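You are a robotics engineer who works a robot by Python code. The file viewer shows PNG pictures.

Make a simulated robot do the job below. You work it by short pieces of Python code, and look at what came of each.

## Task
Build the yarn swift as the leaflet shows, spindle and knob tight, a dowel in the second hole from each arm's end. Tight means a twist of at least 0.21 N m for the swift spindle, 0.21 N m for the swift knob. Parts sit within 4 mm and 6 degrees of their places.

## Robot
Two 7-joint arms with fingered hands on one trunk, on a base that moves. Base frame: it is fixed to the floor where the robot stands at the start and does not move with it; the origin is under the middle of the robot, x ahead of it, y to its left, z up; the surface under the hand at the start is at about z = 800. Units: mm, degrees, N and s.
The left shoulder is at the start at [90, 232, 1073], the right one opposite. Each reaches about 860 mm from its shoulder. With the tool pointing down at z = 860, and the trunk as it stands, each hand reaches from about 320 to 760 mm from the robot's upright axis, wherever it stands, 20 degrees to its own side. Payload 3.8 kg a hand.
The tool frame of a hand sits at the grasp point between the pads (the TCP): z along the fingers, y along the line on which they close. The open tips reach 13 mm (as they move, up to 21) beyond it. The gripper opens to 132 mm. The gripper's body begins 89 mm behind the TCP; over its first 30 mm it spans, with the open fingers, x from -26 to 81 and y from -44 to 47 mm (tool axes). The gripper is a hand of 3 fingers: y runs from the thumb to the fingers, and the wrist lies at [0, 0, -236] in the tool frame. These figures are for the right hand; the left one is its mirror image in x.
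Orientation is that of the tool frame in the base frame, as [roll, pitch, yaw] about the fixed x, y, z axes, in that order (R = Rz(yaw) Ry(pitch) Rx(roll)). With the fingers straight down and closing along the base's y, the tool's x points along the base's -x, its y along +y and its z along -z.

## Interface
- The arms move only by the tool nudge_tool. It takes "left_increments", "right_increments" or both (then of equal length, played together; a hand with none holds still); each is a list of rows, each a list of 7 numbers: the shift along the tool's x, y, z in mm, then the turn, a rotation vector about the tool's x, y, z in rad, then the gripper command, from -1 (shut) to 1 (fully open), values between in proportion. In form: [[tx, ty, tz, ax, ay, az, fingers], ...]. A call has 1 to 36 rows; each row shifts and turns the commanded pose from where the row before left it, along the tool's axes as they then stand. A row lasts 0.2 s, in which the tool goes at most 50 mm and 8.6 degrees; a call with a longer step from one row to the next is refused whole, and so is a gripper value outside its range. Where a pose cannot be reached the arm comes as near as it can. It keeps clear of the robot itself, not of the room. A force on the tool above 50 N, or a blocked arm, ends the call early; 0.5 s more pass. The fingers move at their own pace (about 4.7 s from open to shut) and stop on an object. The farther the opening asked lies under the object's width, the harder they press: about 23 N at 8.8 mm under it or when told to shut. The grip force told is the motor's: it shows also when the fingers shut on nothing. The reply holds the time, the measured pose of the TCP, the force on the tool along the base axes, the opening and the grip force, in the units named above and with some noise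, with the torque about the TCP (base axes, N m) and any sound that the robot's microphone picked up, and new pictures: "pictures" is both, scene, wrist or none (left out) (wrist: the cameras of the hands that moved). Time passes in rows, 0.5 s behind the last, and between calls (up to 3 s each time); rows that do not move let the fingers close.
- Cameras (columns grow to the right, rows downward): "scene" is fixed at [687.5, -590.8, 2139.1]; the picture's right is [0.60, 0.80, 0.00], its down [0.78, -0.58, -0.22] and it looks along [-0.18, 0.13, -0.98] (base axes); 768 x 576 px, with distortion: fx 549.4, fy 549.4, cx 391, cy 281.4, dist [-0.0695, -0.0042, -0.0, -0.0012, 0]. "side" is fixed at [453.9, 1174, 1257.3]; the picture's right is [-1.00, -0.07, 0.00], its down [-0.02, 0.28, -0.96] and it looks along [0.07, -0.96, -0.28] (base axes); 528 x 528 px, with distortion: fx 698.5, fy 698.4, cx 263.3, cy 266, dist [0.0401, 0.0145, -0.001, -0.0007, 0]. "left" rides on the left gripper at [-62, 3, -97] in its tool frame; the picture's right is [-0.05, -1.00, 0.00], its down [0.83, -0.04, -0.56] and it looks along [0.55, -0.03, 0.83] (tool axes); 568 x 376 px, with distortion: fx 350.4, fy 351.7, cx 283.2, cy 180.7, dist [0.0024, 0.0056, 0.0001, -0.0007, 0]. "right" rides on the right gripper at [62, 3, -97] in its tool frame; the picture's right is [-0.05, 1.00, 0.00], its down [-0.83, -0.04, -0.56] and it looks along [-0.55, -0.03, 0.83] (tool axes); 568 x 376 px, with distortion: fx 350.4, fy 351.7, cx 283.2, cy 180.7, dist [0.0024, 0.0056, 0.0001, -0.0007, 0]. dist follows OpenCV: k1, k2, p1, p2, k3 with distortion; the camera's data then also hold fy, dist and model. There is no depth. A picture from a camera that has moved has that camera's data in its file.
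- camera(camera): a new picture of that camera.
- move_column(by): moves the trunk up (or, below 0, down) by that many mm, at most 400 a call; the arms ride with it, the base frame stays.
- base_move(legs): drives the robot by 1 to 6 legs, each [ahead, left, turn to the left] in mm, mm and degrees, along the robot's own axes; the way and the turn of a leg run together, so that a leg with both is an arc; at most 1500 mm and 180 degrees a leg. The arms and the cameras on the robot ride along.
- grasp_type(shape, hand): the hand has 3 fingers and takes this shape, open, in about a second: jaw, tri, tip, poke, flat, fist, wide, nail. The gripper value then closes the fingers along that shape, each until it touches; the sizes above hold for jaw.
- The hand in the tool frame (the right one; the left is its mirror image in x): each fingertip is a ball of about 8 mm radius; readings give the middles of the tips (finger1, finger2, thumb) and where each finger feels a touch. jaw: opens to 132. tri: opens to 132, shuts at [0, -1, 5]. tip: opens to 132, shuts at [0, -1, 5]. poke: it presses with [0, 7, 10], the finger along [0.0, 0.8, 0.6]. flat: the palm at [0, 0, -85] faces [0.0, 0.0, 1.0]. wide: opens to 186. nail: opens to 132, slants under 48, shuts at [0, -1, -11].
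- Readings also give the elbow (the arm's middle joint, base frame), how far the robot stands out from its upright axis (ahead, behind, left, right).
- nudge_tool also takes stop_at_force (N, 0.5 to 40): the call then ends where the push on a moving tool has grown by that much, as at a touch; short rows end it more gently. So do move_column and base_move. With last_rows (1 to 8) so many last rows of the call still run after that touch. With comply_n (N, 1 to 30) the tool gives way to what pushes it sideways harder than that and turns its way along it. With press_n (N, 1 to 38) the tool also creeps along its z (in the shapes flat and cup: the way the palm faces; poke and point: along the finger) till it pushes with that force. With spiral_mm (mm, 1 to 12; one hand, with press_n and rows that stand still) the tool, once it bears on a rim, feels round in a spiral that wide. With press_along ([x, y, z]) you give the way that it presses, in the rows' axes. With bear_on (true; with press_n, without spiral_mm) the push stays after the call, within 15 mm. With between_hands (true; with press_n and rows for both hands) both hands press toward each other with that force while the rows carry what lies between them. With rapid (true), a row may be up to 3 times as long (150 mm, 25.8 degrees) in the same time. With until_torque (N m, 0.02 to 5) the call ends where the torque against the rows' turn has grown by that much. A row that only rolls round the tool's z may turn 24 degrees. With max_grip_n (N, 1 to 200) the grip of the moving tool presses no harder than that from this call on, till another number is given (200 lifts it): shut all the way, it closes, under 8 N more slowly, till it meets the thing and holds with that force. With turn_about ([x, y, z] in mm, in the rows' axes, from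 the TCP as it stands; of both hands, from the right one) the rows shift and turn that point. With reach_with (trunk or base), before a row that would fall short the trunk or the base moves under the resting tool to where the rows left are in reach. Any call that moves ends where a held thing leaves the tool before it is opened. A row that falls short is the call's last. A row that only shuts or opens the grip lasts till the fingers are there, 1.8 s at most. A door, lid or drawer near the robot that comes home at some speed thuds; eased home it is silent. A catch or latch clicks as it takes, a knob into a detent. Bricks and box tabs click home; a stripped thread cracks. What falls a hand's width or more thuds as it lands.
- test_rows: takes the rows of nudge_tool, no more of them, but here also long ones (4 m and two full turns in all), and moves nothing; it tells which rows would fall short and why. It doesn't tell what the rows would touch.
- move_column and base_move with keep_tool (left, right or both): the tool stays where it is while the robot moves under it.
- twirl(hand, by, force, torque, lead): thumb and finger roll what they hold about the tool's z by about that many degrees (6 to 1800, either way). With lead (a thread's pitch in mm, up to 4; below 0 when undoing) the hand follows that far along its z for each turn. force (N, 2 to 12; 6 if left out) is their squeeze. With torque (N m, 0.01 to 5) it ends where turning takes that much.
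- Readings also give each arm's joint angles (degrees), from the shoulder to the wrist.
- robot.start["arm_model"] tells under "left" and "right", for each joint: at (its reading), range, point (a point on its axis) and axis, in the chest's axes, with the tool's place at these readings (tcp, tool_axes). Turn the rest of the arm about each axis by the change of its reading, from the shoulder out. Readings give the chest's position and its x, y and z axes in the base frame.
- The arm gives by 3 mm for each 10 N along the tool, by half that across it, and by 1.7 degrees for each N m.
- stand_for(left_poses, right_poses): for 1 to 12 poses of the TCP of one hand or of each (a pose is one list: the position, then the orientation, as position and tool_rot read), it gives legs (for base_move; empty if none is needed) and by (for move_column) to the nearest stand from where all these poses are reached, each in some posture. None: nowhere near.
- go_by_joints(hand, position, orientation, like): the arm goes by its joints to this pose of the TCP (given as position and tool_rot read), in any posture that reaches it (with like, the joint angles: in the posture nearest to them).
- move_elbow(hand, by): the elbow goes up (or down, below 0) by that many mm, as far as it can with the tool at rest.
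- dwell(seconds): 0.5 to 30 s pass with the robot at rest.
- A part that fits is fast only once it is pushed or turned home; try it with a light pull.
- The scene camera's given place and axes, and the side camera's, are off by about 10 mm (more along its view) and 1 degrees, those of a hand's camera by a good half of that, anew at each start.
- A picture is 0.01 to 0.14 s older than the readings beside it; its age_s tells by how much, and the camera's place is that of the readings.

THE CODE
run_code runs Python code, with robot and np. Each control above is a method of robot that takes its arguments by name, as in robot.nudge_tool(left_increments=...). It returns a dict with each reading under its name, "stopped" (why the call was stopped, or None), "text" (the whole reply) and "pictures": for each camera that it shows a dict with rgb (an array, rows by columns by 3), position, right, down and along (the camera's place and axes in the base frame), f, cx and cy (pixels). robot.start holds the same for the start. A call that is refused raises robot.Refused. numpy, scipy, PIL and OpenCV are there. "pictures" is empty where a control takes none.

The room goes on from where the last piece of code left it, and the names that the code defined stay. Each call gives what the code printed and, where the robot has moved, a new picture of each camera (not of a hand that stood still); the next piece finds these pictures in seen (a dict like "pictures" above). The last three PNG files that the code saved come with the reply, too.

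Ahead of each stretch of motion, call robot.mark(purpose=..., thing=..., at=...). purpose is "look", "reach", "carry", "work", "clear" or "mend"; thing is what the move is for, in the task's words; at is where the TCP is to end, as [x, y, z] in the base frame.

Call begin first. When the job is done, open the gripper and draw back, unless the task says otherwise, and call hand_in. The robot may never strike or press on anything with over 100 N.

Request:
begin()

```text
The code runs in /workdir/runs/start0.
t: 0.0
left_position: [439.2, -9.3, 1130.2]
left_tool_rot: [-180.0, 0.0, -179.9]
left_wrist_force: [0.0, 0.7, -0.1]
left_torque: [0.01, -0.03, 0.01]
left_width: 131.8
left_grip_force: 0.2
left_shape: jaw
left_fingertips: [[-11.6, 73.6, 4.5], [11.9, 73.6, 4.4], [0.2, -75.6, 4.0]]
left_joint angles: [145.7, 40.3, -65.8, 79.1, -62.4, 112.2, -10.1]
left_elbow: [364.7, 249.5, 1241.0]
right_position: [349.8, -371.7, 1005.9]
right_tool_rot: [-180.0, 0.1, -179.9]
right_wrist_force: [0.6, -0.8, 0.1]
right_torque: [-0.01, 0.01, 0.0]
right_width: 131.9
right_grip_force: 0.1
right_shape: jaw
right_fingertips: [[12.5, 74.5, 5.3], [-12.9, 73.4, 5.0], [-0.6, -74.7, 4.3]]
right_joint angles: [31.0, 102.7, 31.4, 119.3, 117.0, -112.0, -43.7]
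right_elbow: [143.1, -550.6, 1119.7]
trunk travel left (down, up): [-357.0, 124.0]
robot x, y, heading: [-0.4, -1.5, -0.1]
stands out: [527.0, 280.0, 322.0, 619.0]
chest position: [45.1, -0.2, 1055.8]
chest axes: [[0.8794, 0.0, -0.4761], [0.0, 1.0, 0.0], [0.4761, 0.0, 0.8794]]
at 0 s; pictures: scene, right, left, side
```

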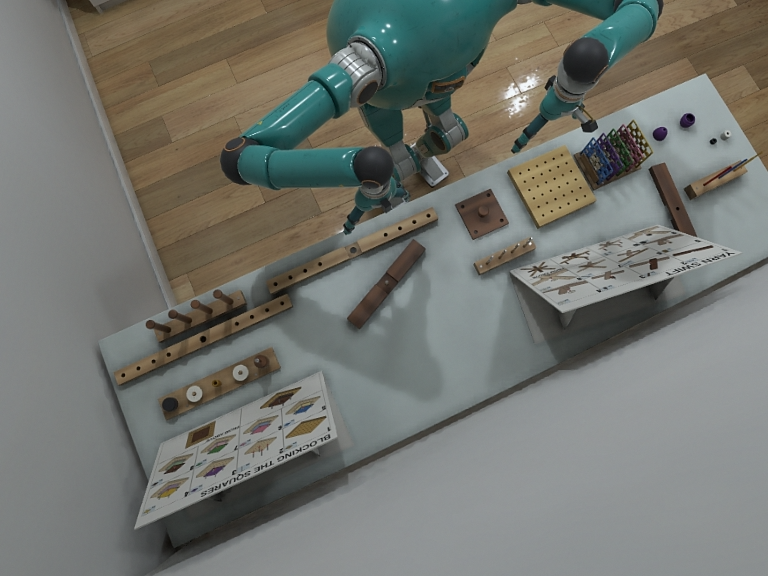

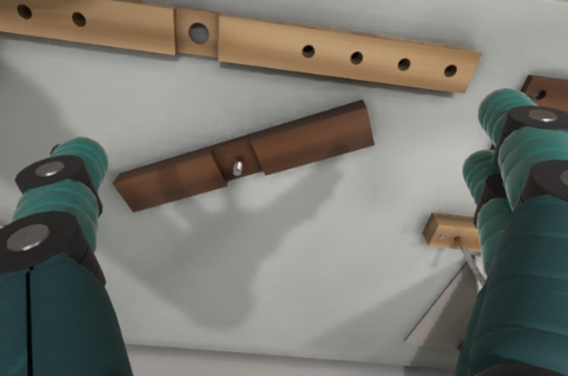

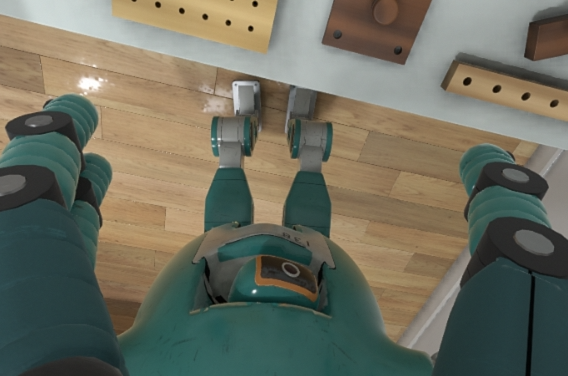

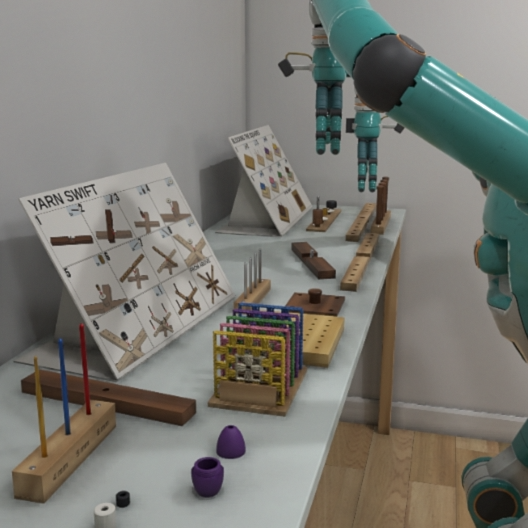

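```python
from PIL import Image
import cv2, json
S=robot.start
print(S.keys())
for k,v in S['pictures'].items():
    print(k,{a:(b if a!='rgb' else b.shape) for a,b in v.items()})
print(S['arm_model'])
def save(img,name,box=None,scale=1):
    im=Image.fromarray(np.asarray(img).astype(np.uint8))
    if box: im=im.crop(box)
    if scale!=1: im=im.resize((int(im.width*scale),int(im.height*scale)),Image.LANCZOS)
    im.save(name)
save(S['pictures']['side']['rgb'],'a.png',(10,150,250,390),5)
save(S['pictures']['scene']['rgb'],'b.png',(490,200,760,330),5)
save(S['pictures']['scene']['rgb'],'c.png',(90,190,450,440),4)
```

```text
dict_keys(['stopped', 'text', 't', 'left_position', 'left_tool_rot', 'left_wrist_force', 'left_torque', 'left_width', 'left_grip_force', 'left_shape', 'left_fingertips', 'left_joint angles', 'left_elbow', 'right_position', 'right_tool_rot', 'right_wrist_force', 'right_torque', 'right_width', 'right_grip_force', 'right_shape', 'right_fingertips', 'right_joint angles', 'right_elbow', 'trunk travel left (down, up)', 'robot x, y, heading', 'stands out', 'chest position', 'chest axes', 'pictures', 'arm_model'])
scene {'position': array([ 687.5, -590.8, 2139.1]), 'right': array([0.5968, 0.8024, 0.    ]), 'down': array([ 0.7824, -0.582 , -0.2218]), 'along': array([-0.1779,  0.1324, -0.9751]), 'f': 549.4, 'cx': 391.0, 'cy': 281.4, 'fy': 549.4, 'dist': array([-0.0695, -0.0042, -0.    , -0.0012,  0.    ]), 'model': 'radial', 'age_s': 0.029, 'rgb': (576, 768, 3)}
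right {'position': array([ 288.6, -366.5, 1103.9]), 'right': array([5.200e-02, 9.986e-01, 6.000e-04]), 'down': array([ 0.8299, -0.0436,  0.5561]), 'along': array([ 0.5553, -0.0285, -0.8311]), 'f': 350.4, 'cx': 283.2, 'cy': 180.7, 'fy': 351.7, 'dist': array([ 0.0024,  0.0056,  0.0001, -0.0007,  0.    ]), 'model': 'radial', 'age_s': 0.036, 'rgb': (376, 568, 3)}
left {'position': array([ 502. ,   -7.1, 1227.2]), 'right': array([ 0.053 , -0.9986,  0.0019]), 'down': array([-0.8318, -0.0431,  0.5534]), 'along': array([-0.5526, -0.0309, -0.833 ]), 'f': 350.4, 'cx': 283.2, 'cy': 180.7, 'fy': 351.7, 'dist': array([ 0.0024,  0.0056,  0.0001, -0.0007,  0.    ]), 'model': 'radial', 'age_s': 0.027, 'rgb': (376, 568, 3)}
side {'position': array([ 453.9, 1174. , 1257.3]), 'right': array([-0.9973, -0.074 ,  0.    ]), 'down': array([-0.0209,  0.2824, -0.9591]), 'along': array([ 0.0709, -0.9564, -0.2832]), 'f': 698.5, 'cx': 263.3, 'cy': 266.0, 'fy': 698.4, 'dist': array([ 0.0401,  0.0145, -0.001 , -0.0007,  0.    ]), 'model': 'radial', 'age_s': 0.037, 'rgb': (528, 528, 3)}
{'left': {'at': [145.68, 40.3, -65.75, 79.08, -62.38, 112.19, -10.08], 'range': [[-66.0, 170.0], [-23.0, 147.0], [-147.0, 147.0], [2.0, 144.0], [-164.0, 164.0], [-115.0, 115.0], [-172.0, 172.0]], 'point': [[20.0, 173.9, 0.0], [31.5, 231.9, 35.6], [81.7, 246.5, 117.0], [194.6, 252.1, 314.5], [207.0, 175.1, 376.6], [199.6, -9.3, 459.7], [225.8, -9.4, 411.3]], 'axis': [[0.0, -0.9553, -0.2955], [-0.8259, -0.1666, 0.5387], [-0.5186, -0.1504, -0.8417], [0.8439, -0.2482, -0.4756], [0.0366, 0.9111, -0.4105], [0.8655, 0.1764, 0.4688], [-0.4764, 0.0008, 0.8792]], 'slides': [False, False, False, False, False, False, False], 'tcp': [312.2, -9.5, 251.9], 'tool_axes': [[-0.8792, -0.0014, -0.4764], [-0.0009, 1.0, -0.0014], [0.4764, -0.0008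, -0.8792]]}, 'right': {'at': [30.98, 102.74, 31.38, 119.34, 117.01, -111.96, -43.71], 'range': [[-66.0, 170.0], [-23.0, 147.0], [-147.0, 147.0], [2.0, 144.0], [-164.0, 164.0], [-115.0, 115.0], [-172.0, 172.0]], 'point': [[20.0, -173.9, 0.0], [30.5, -242.1, 2.8], [34.4, -336.1, 25.1], [57.1, -548.9, 102.6], [101.6, -506.9, 181.4], [179.6, -371.2, 309.6], [205.8, -371.2, 261.3]], 'axis': [[0.0, -0.9553, 0.2955], [-0.8573, -0.1521, -0.4918], [0.04, -0.9721, 0.231], [-0.8846, 0.0731, 0.4606], [0.3855, 0.6705, 0.6339], [0.6356, -0.691, 0.3444], [0.4763, -0.0001, -0.8793]], 'slides': [False, False, False, False, False, False, False], 'tcp': [292.2, -371.2, 101.8], 'tool_axes': [[-0.8793, 0.0001, -0.4763], [0.0001, 1.0, -0.0001], [0.4763, -0.0001, -0.8793]]}}
at 0 s; pictures: a.png, b.png, c.png
```

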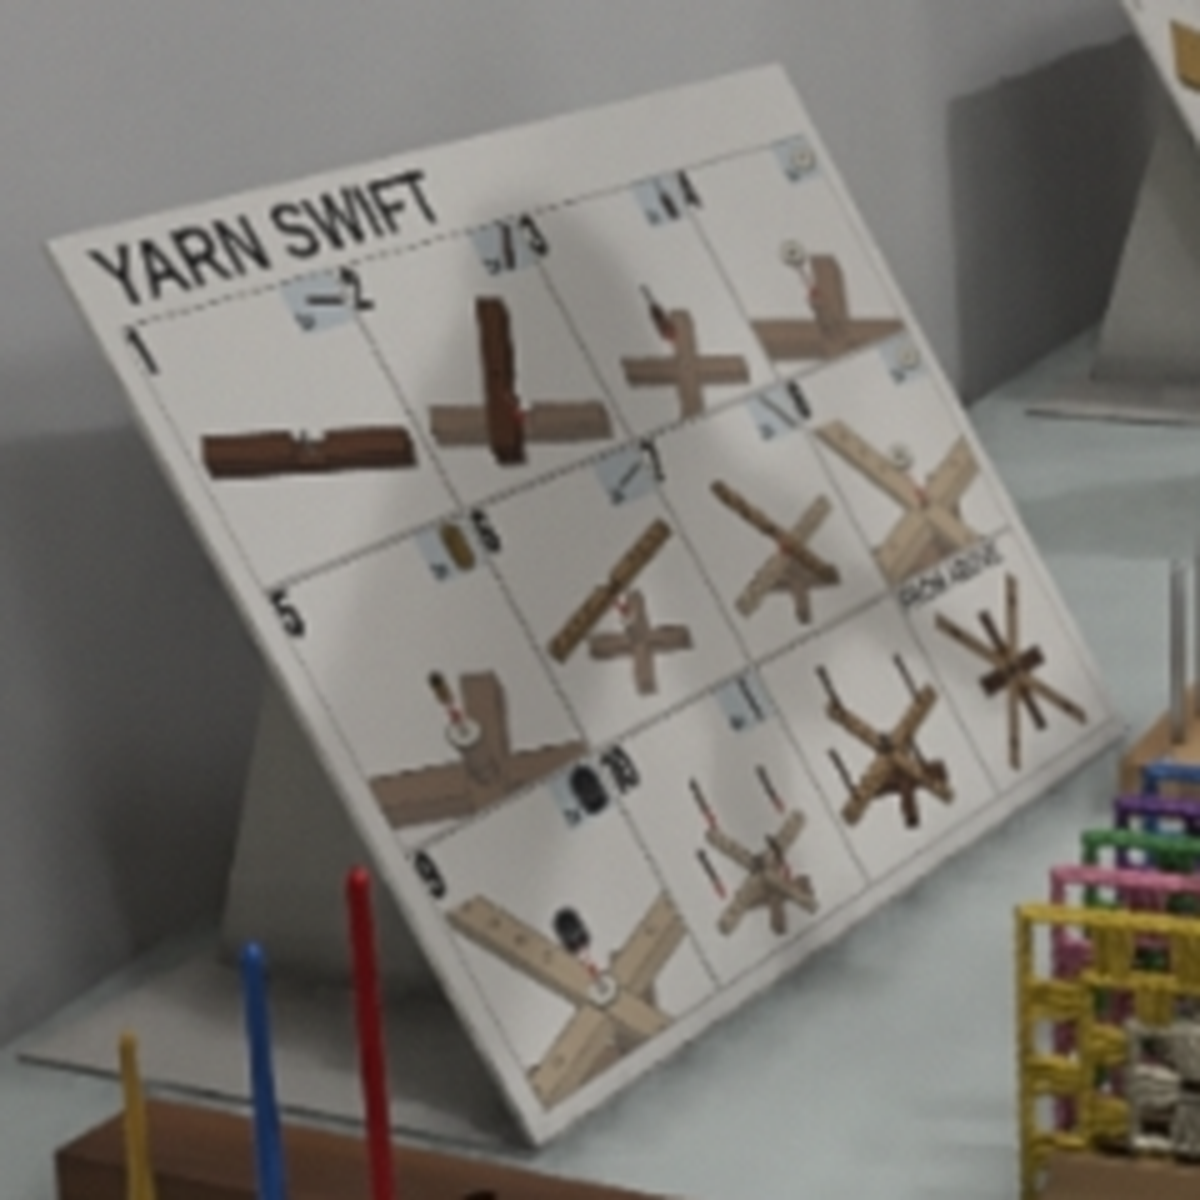

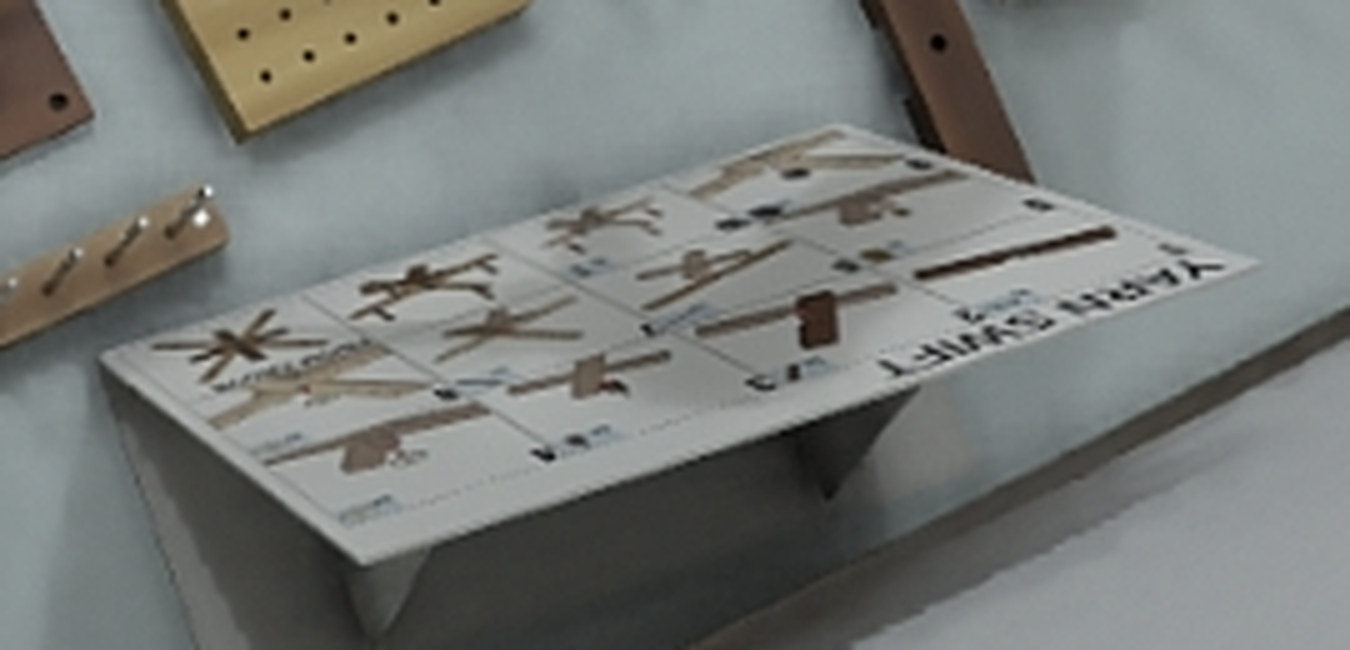

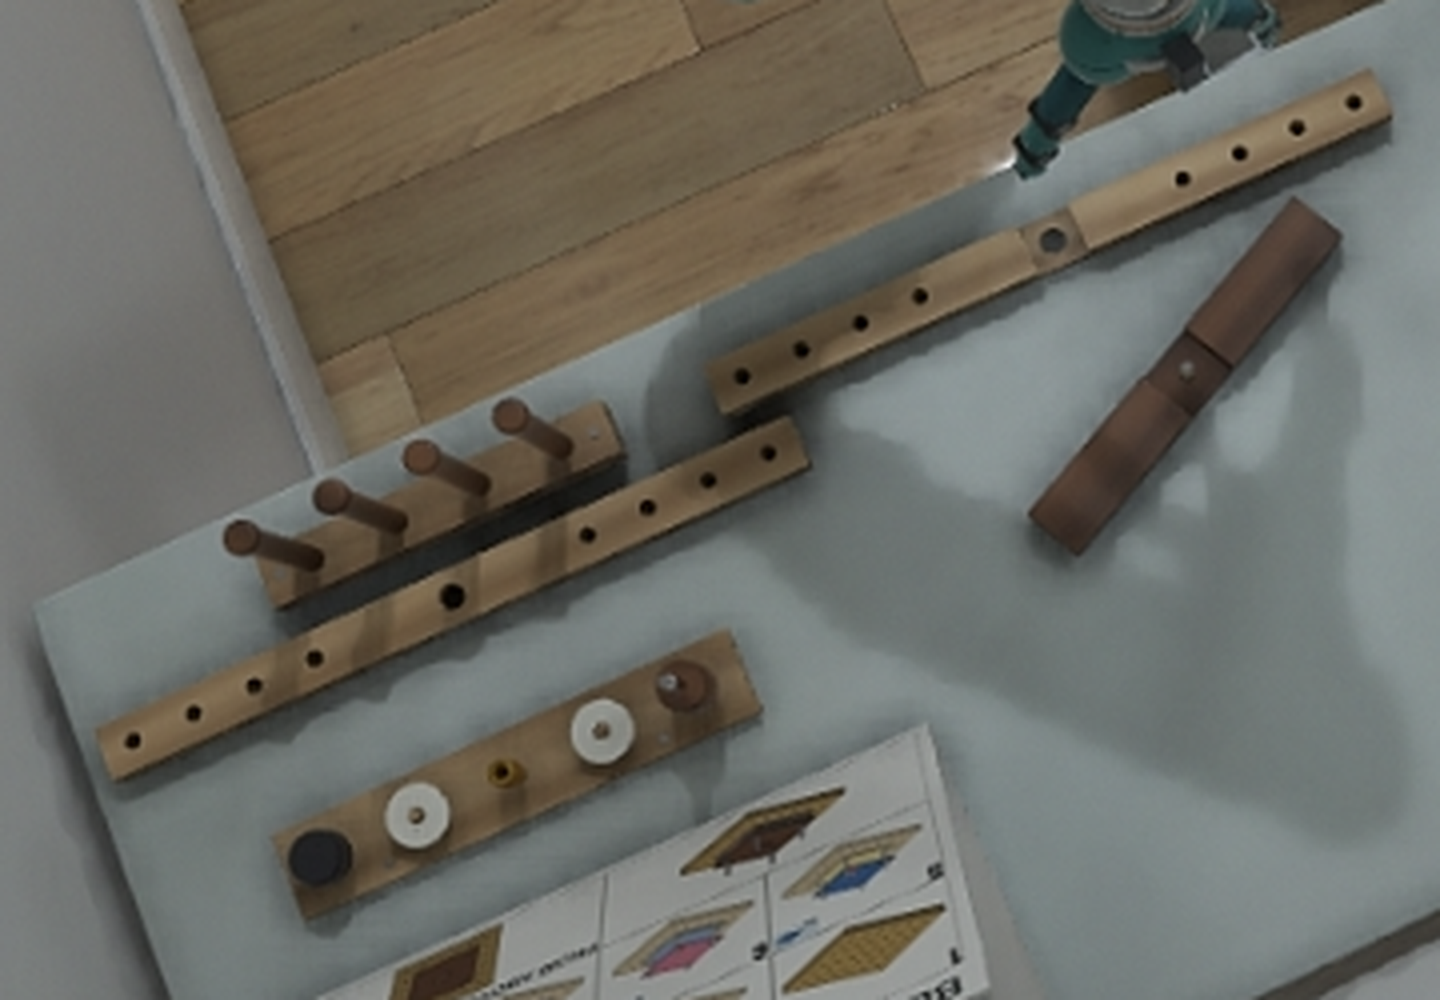

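```python
from scipy.spatial.transform import Rotation as Rot
def K_(c): return np.array([[c['f'],0,c['cx']],[0,c.get('fy',c['f']),c['cy']],[0,0,1.]])
def Rc(c): return np.array([c['right'],c['down'],c['along']],float)
def ray(c,uv):
    p=cv2.undistortPoints(np.array([[uv]],float),K_(c),np.array(c['dist'],float))[0,0]
    d=Rc(c).T@np.array([p[0],p[1],1]); return d/np.linalg.norm(d)
def onz(c,uv,z):
    d=ray(c,uv); o=np.array(c['position'],float); return o+d*(z-o[2])/d[2]
def proj(c,P):
    P=np.atleast_2d(np.array(P,float)); q=(P-np.array(c['position']))@Rc(c).T
    x=q[:,0]/q[:,2]; y=q[:,1]/q[:,2]; k1,k2,p1,p2,k3=c['dist']; r2=x*x+y*y
    f=1+k1*r2+k2*r2**2+k3*r2**3
    xd=x*f+2*p1*x*y+p2*(r2+2*x*x); yd=y*f+p1*(r2+2*y*y)+2*p2*x*y
    return np.stack([c['f']*xd+c['cx'],c.get('fy',c['f'])*yd+c['cy']],1)
def tri(obs):
    A=np.zeros((3,3));b=np.zeros(3)
    for c,uv in obs:
        d=ray(c,uv);M=np.eye(3)-np.outer(d,d);A+=M;b+=M@np.array(c['position'])
    P=np.linalg.solve(A,b)
    return P,[np.round(proj(c,P)[0]-uv,1) for c,uv in obs]
def avg(cam,n=8):
    ims=[]
    for i in range(n):
        r=robot.camera(camera=cam); c=r['pictures'][cam]; ims.append(c['rgb'].astype(float))
    c=dict(c); c['rgb']=np.clip(np.mean(ims,0),0,255).astype(np.uint8); c['f32']=np.mean(ims,0); c['t']=r.get('t')
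    return c
def topview(c,z,x0,x1,y0,y1,s=1.0,grid=50):
    # picture: up = +x, left=+y
    H=int((x1-x0)*s);W=int((y1-y0)*s)
    X,Y=np.meshgrid(x1-(np.arange(H))/s,y1-(np.arange(W))/s,indexing='ij')
    uv=proj(c,np.stack([X.ravel(),Y.ravel(),np.full(X.size,z)],1)).astype(np.float32)
    im=cv2.remap(c['rgb'],uv[:,0].reshape(H,W),uv[:,1].reshape(H,W),cv2.INTER_CUBIC)
    if grid:
        im=np.ascontiguousarray(im); ov=im.copy()
        for x in np.arange(np.ceil(x0/grid)*grid,x1,grid):
            r=int(round((x1-x)*s)); cv2.line(ov,(0,r),(W,r),(255,255,0),1); cv2.putText(im,str(int(x)),(2,r-2),0,0.4,(255,0,0),1); cv2.putText(ov,str(int(x)),(2,r-2),0,0.4,(255,0,0),1)
        for y in np.arange(np.ceil(y0/grid)*grid,y1,grid):
            r=int(round((y1-y)*s)); cv2.line(ov,(r,0),(r,H),(255,255,0),1); cv2.putText(im,str(int(y)),(r+2,12),0,0.4,(255,0,0),1); cv2.putText(ov,str(int(y)),(r+2,12),0,0.4,(255,0,0),1)
        im=cv2.addWeighted(im,0.7,ov,0.3,0)
    return im
sc0=avg('scene',8); sd0=avg('side',8); r0=avg('right',4); l0=avg('left',4)
print(sc0['t'],sd0['t'])
src=np.array([[47,243],[780,62],[1128,732],[538,1145]],np.float32)/5+np.array([10,150])-0.4
dst=np.array([[0,0],[1500,0],[1500,1050],[0,1050]],np.float32)
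Hm=cv2.getPerspectiveTransform(src.astype(np.float32),dst)
im=cv2.warpPerspective(sd0['rgb'],Hm,(1500,1050),flags=cv2.INTER_CUBIC)
save(np.clip(im*1.4,0,255),'a.png')
save(topview(sc0,815,250,900,-1150,650,0.85),'b.png')
save(sd0['rgb'],'c.png',(280,160,420,320),7)
```

```text
None None
at 0 s; pictures: a.png, b.png, c.png
```

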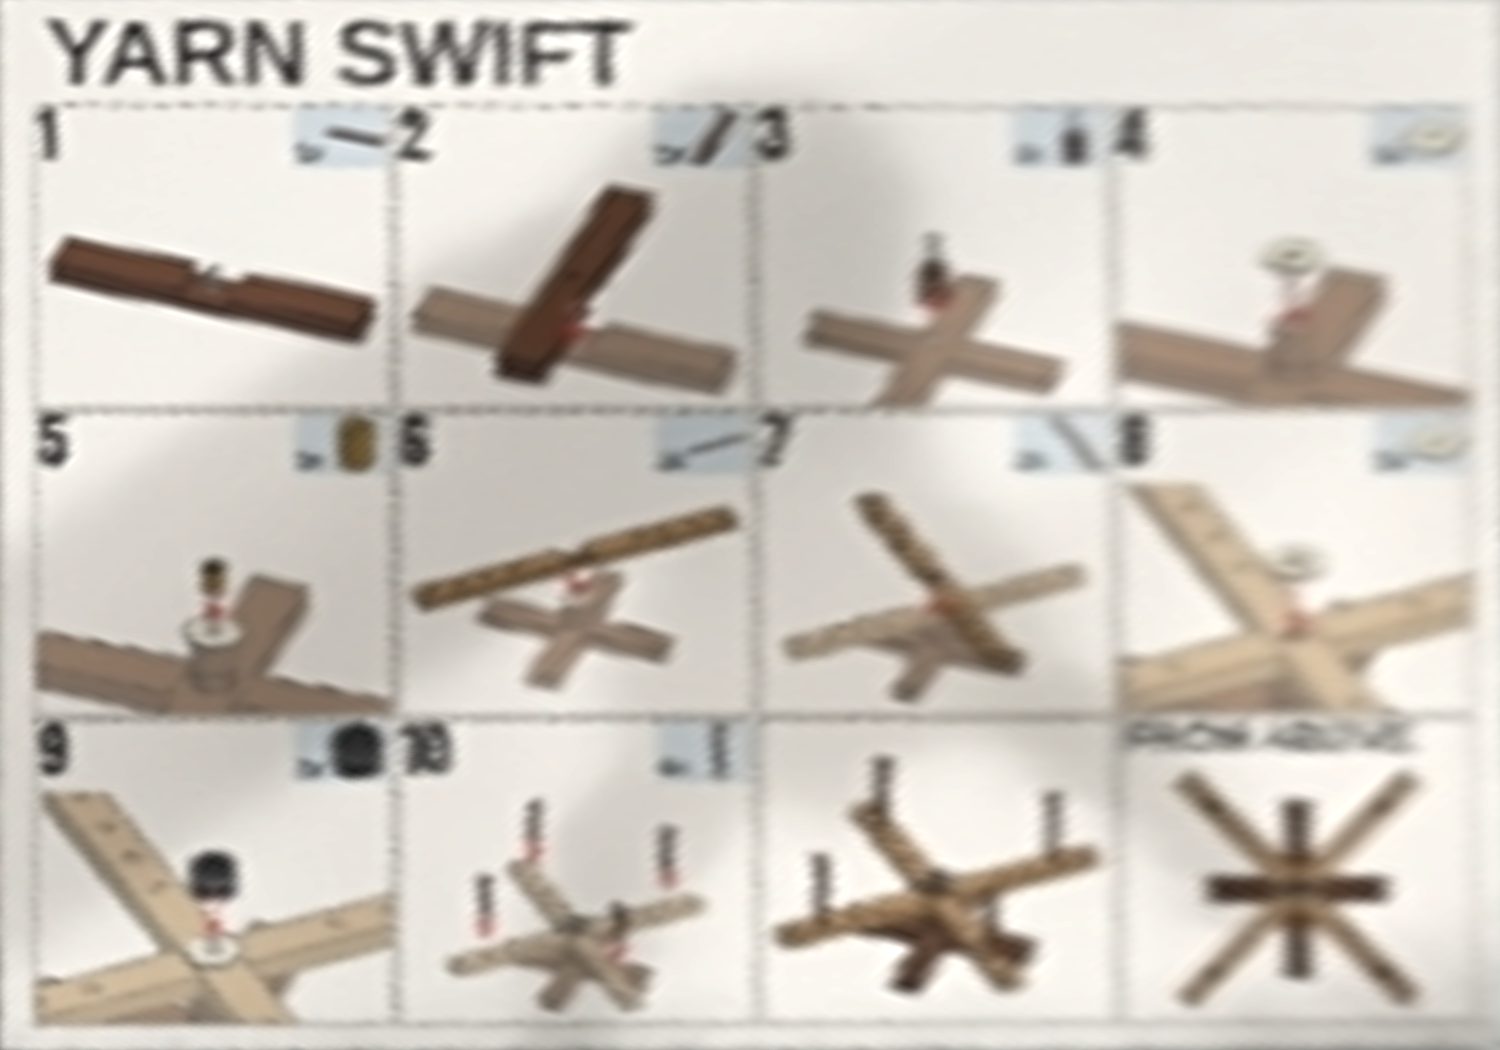

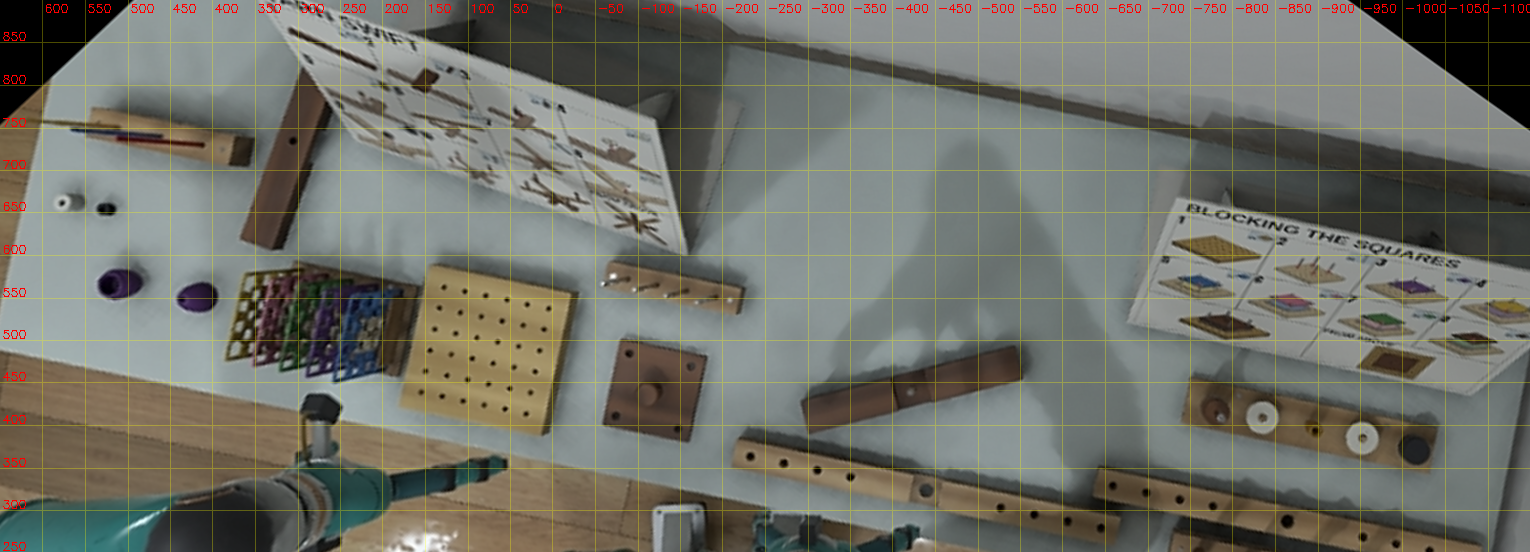

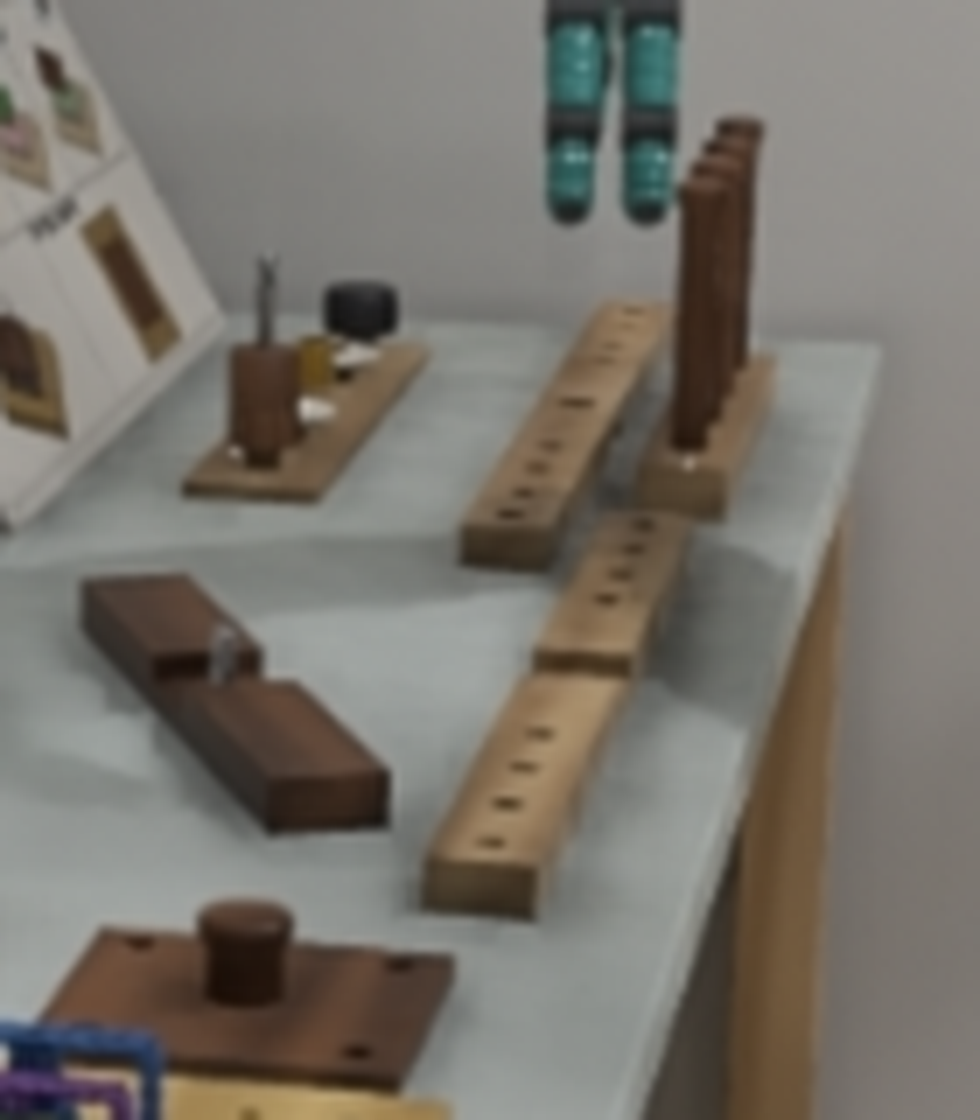

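```python
def zoom(c,box,s,name,gain=1.0,step=10,marks=None):
    img=c['rgb'] if isinstance(c,dict) else c
    x0,y0,x1,y1=box
    M=np.array([[s,0,-x0*s],[0,s,-y0*s]],float)   # out pixel = (in-x0)*s exactly
    im=cv2.warpAffine(img,M,(int((x1-x0)*s),int((y1-y0)*s)),flags=cv2.INTER_CUBIC)
    im=np.ascontiguousarray(np.clip(im*gain,0,255).astype(np.uint8))
    if step:
        for x in range(int(np.ceil(x0/step)*step),int(x1),step):
            X=int((x-x0)*s); cv2.line(im,(X,0),(X,6),(255,0,0),1)
            if s*step>=30 or x%(step*2)==0: cv2.putText(im,str(x),(X-10,18),0,0.38,(255,0,0),1)
        for y in range(int(np.ceil(y0/step)*step),int(y1),step):
            Y=int((y-y0)*s); cv2.line(im,(0,Y),(6,Y),(255,0,0),1); cv2.putText(im,str(y),(8,Y+4),0,0.38,(255,0,0),1)
    if marks is not None:
        for u,v in marks:
            cv2.drawMarker(im,(int(round((u-x0)*s)),int(round((v-y0)*s))),(255,0,255),cv2.MARKER_CROSS,7,1)
    if name: Image.fromarray(im).save(name)
    return im
zoom(r0,(0,0,568,376),2.5,'a.png',1.2,20)
zoom(sc0,(630,130,768,280),8,'b.png',1.4)
zoom(sd0,(0,300,240,460),6,'c.png',1.4)
```

```text
at 0 s; pictures: a.png, b.png, c.png
```

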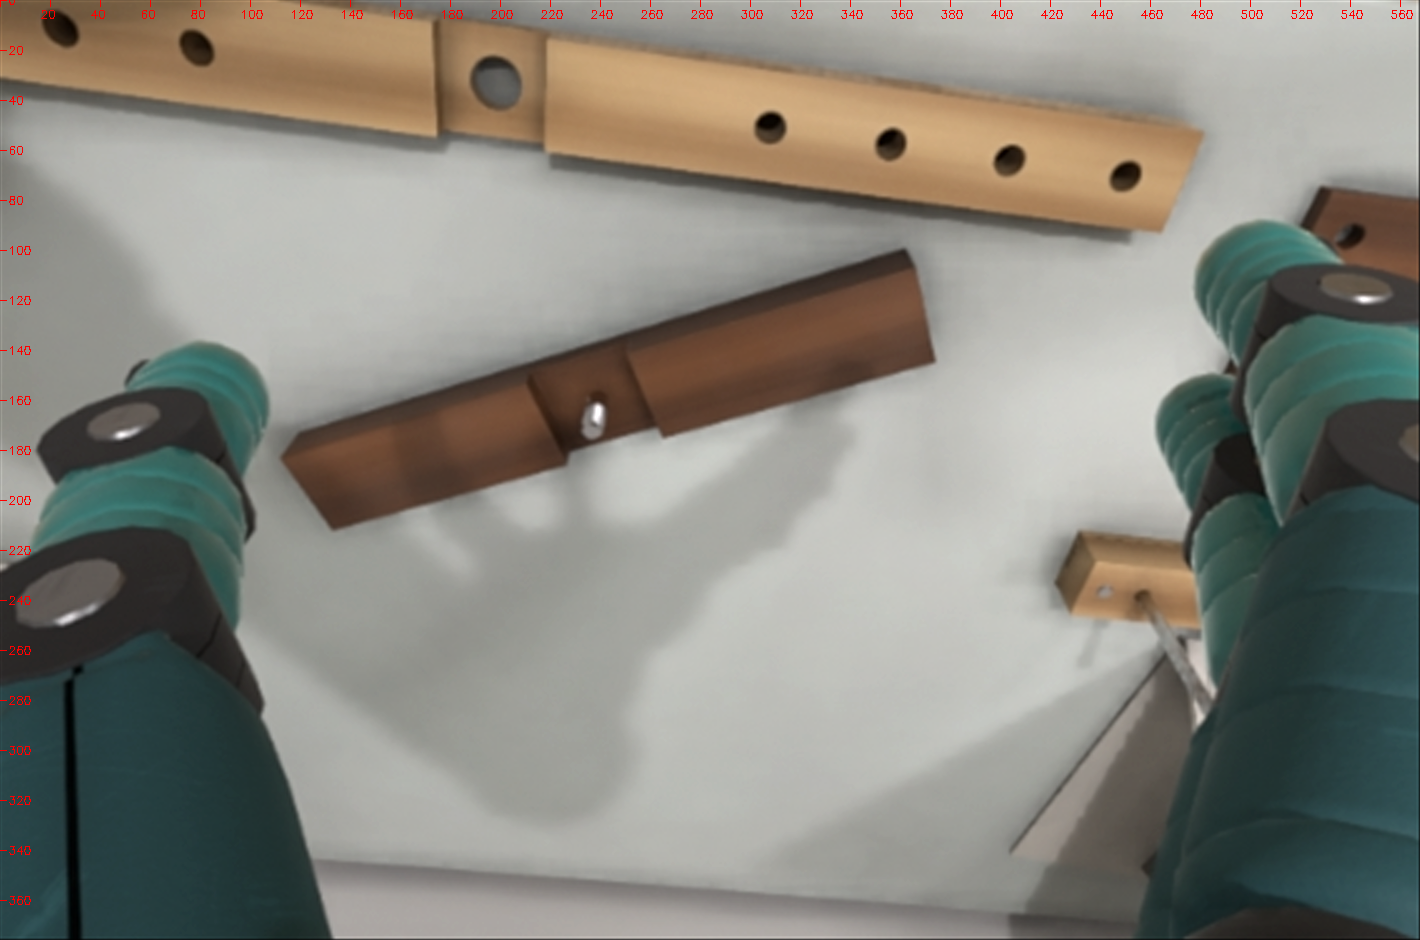

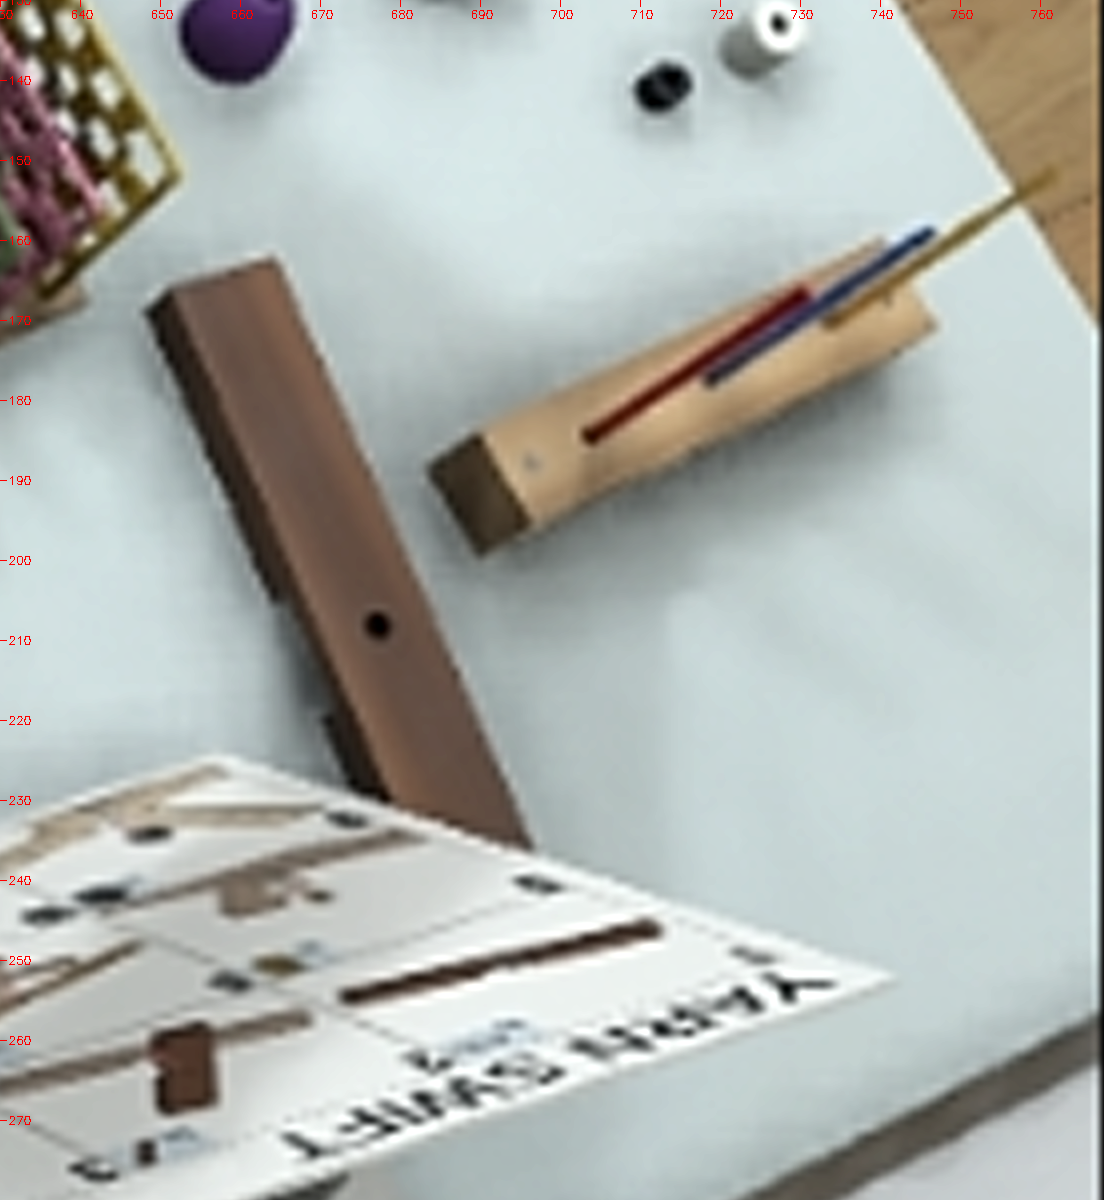

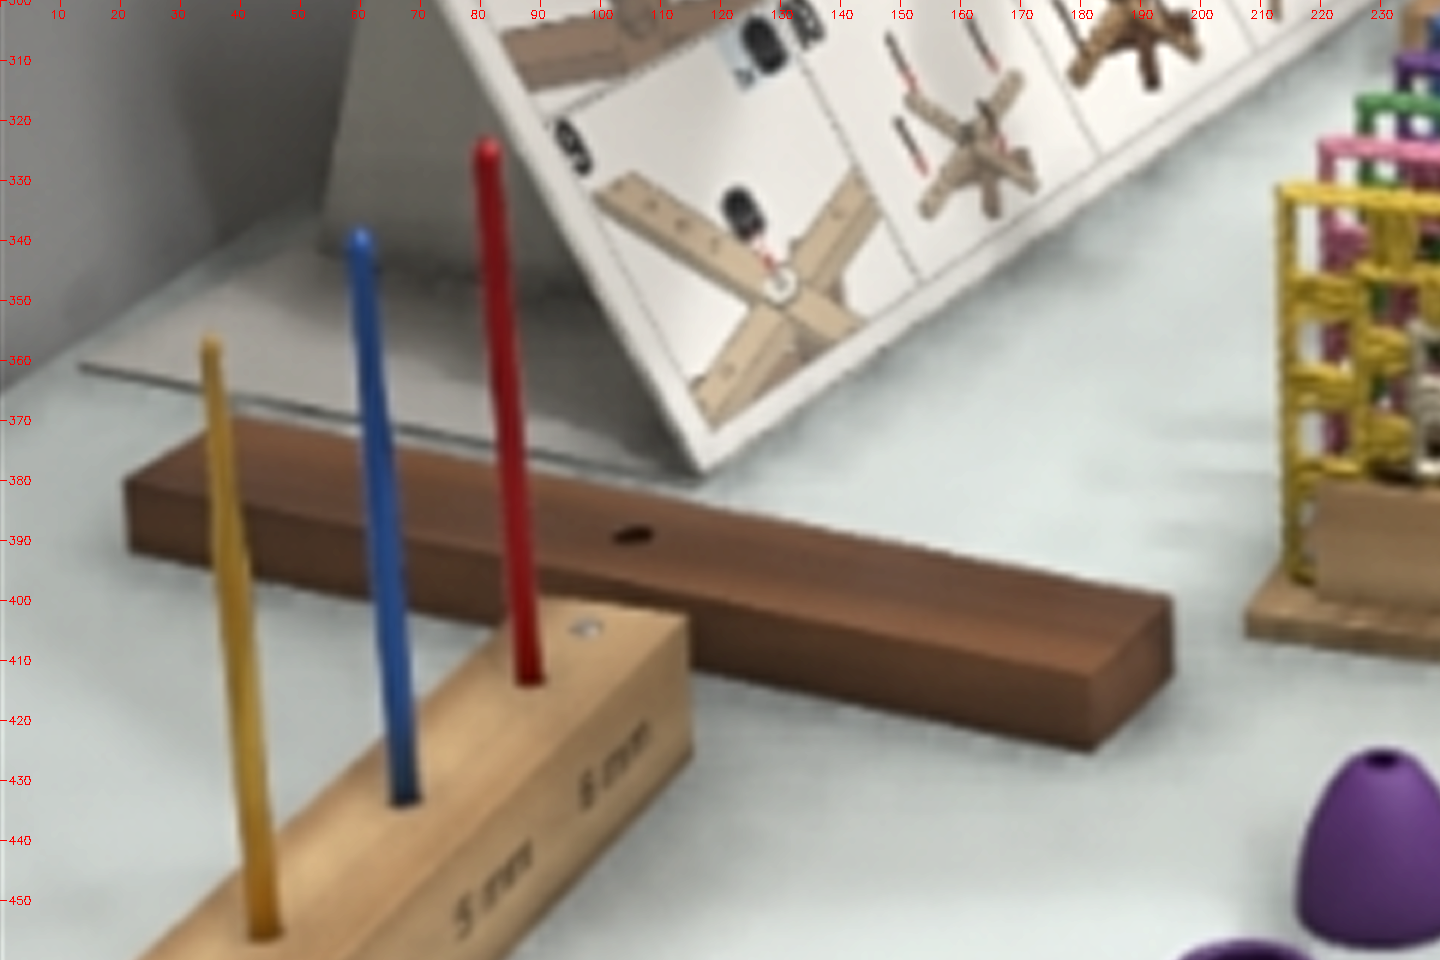

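```python
zoom(l0,(0,0,568,200),2.6,'a.png',1.2,20)
zoom(sc0,(330,135,610,335),5,'b.png',1.4)
zoom(sd0,(280,165,410,375),7,'c.png',1.6)
```

```text
at 0 s; pictures: a.png, b.png, c.png
```

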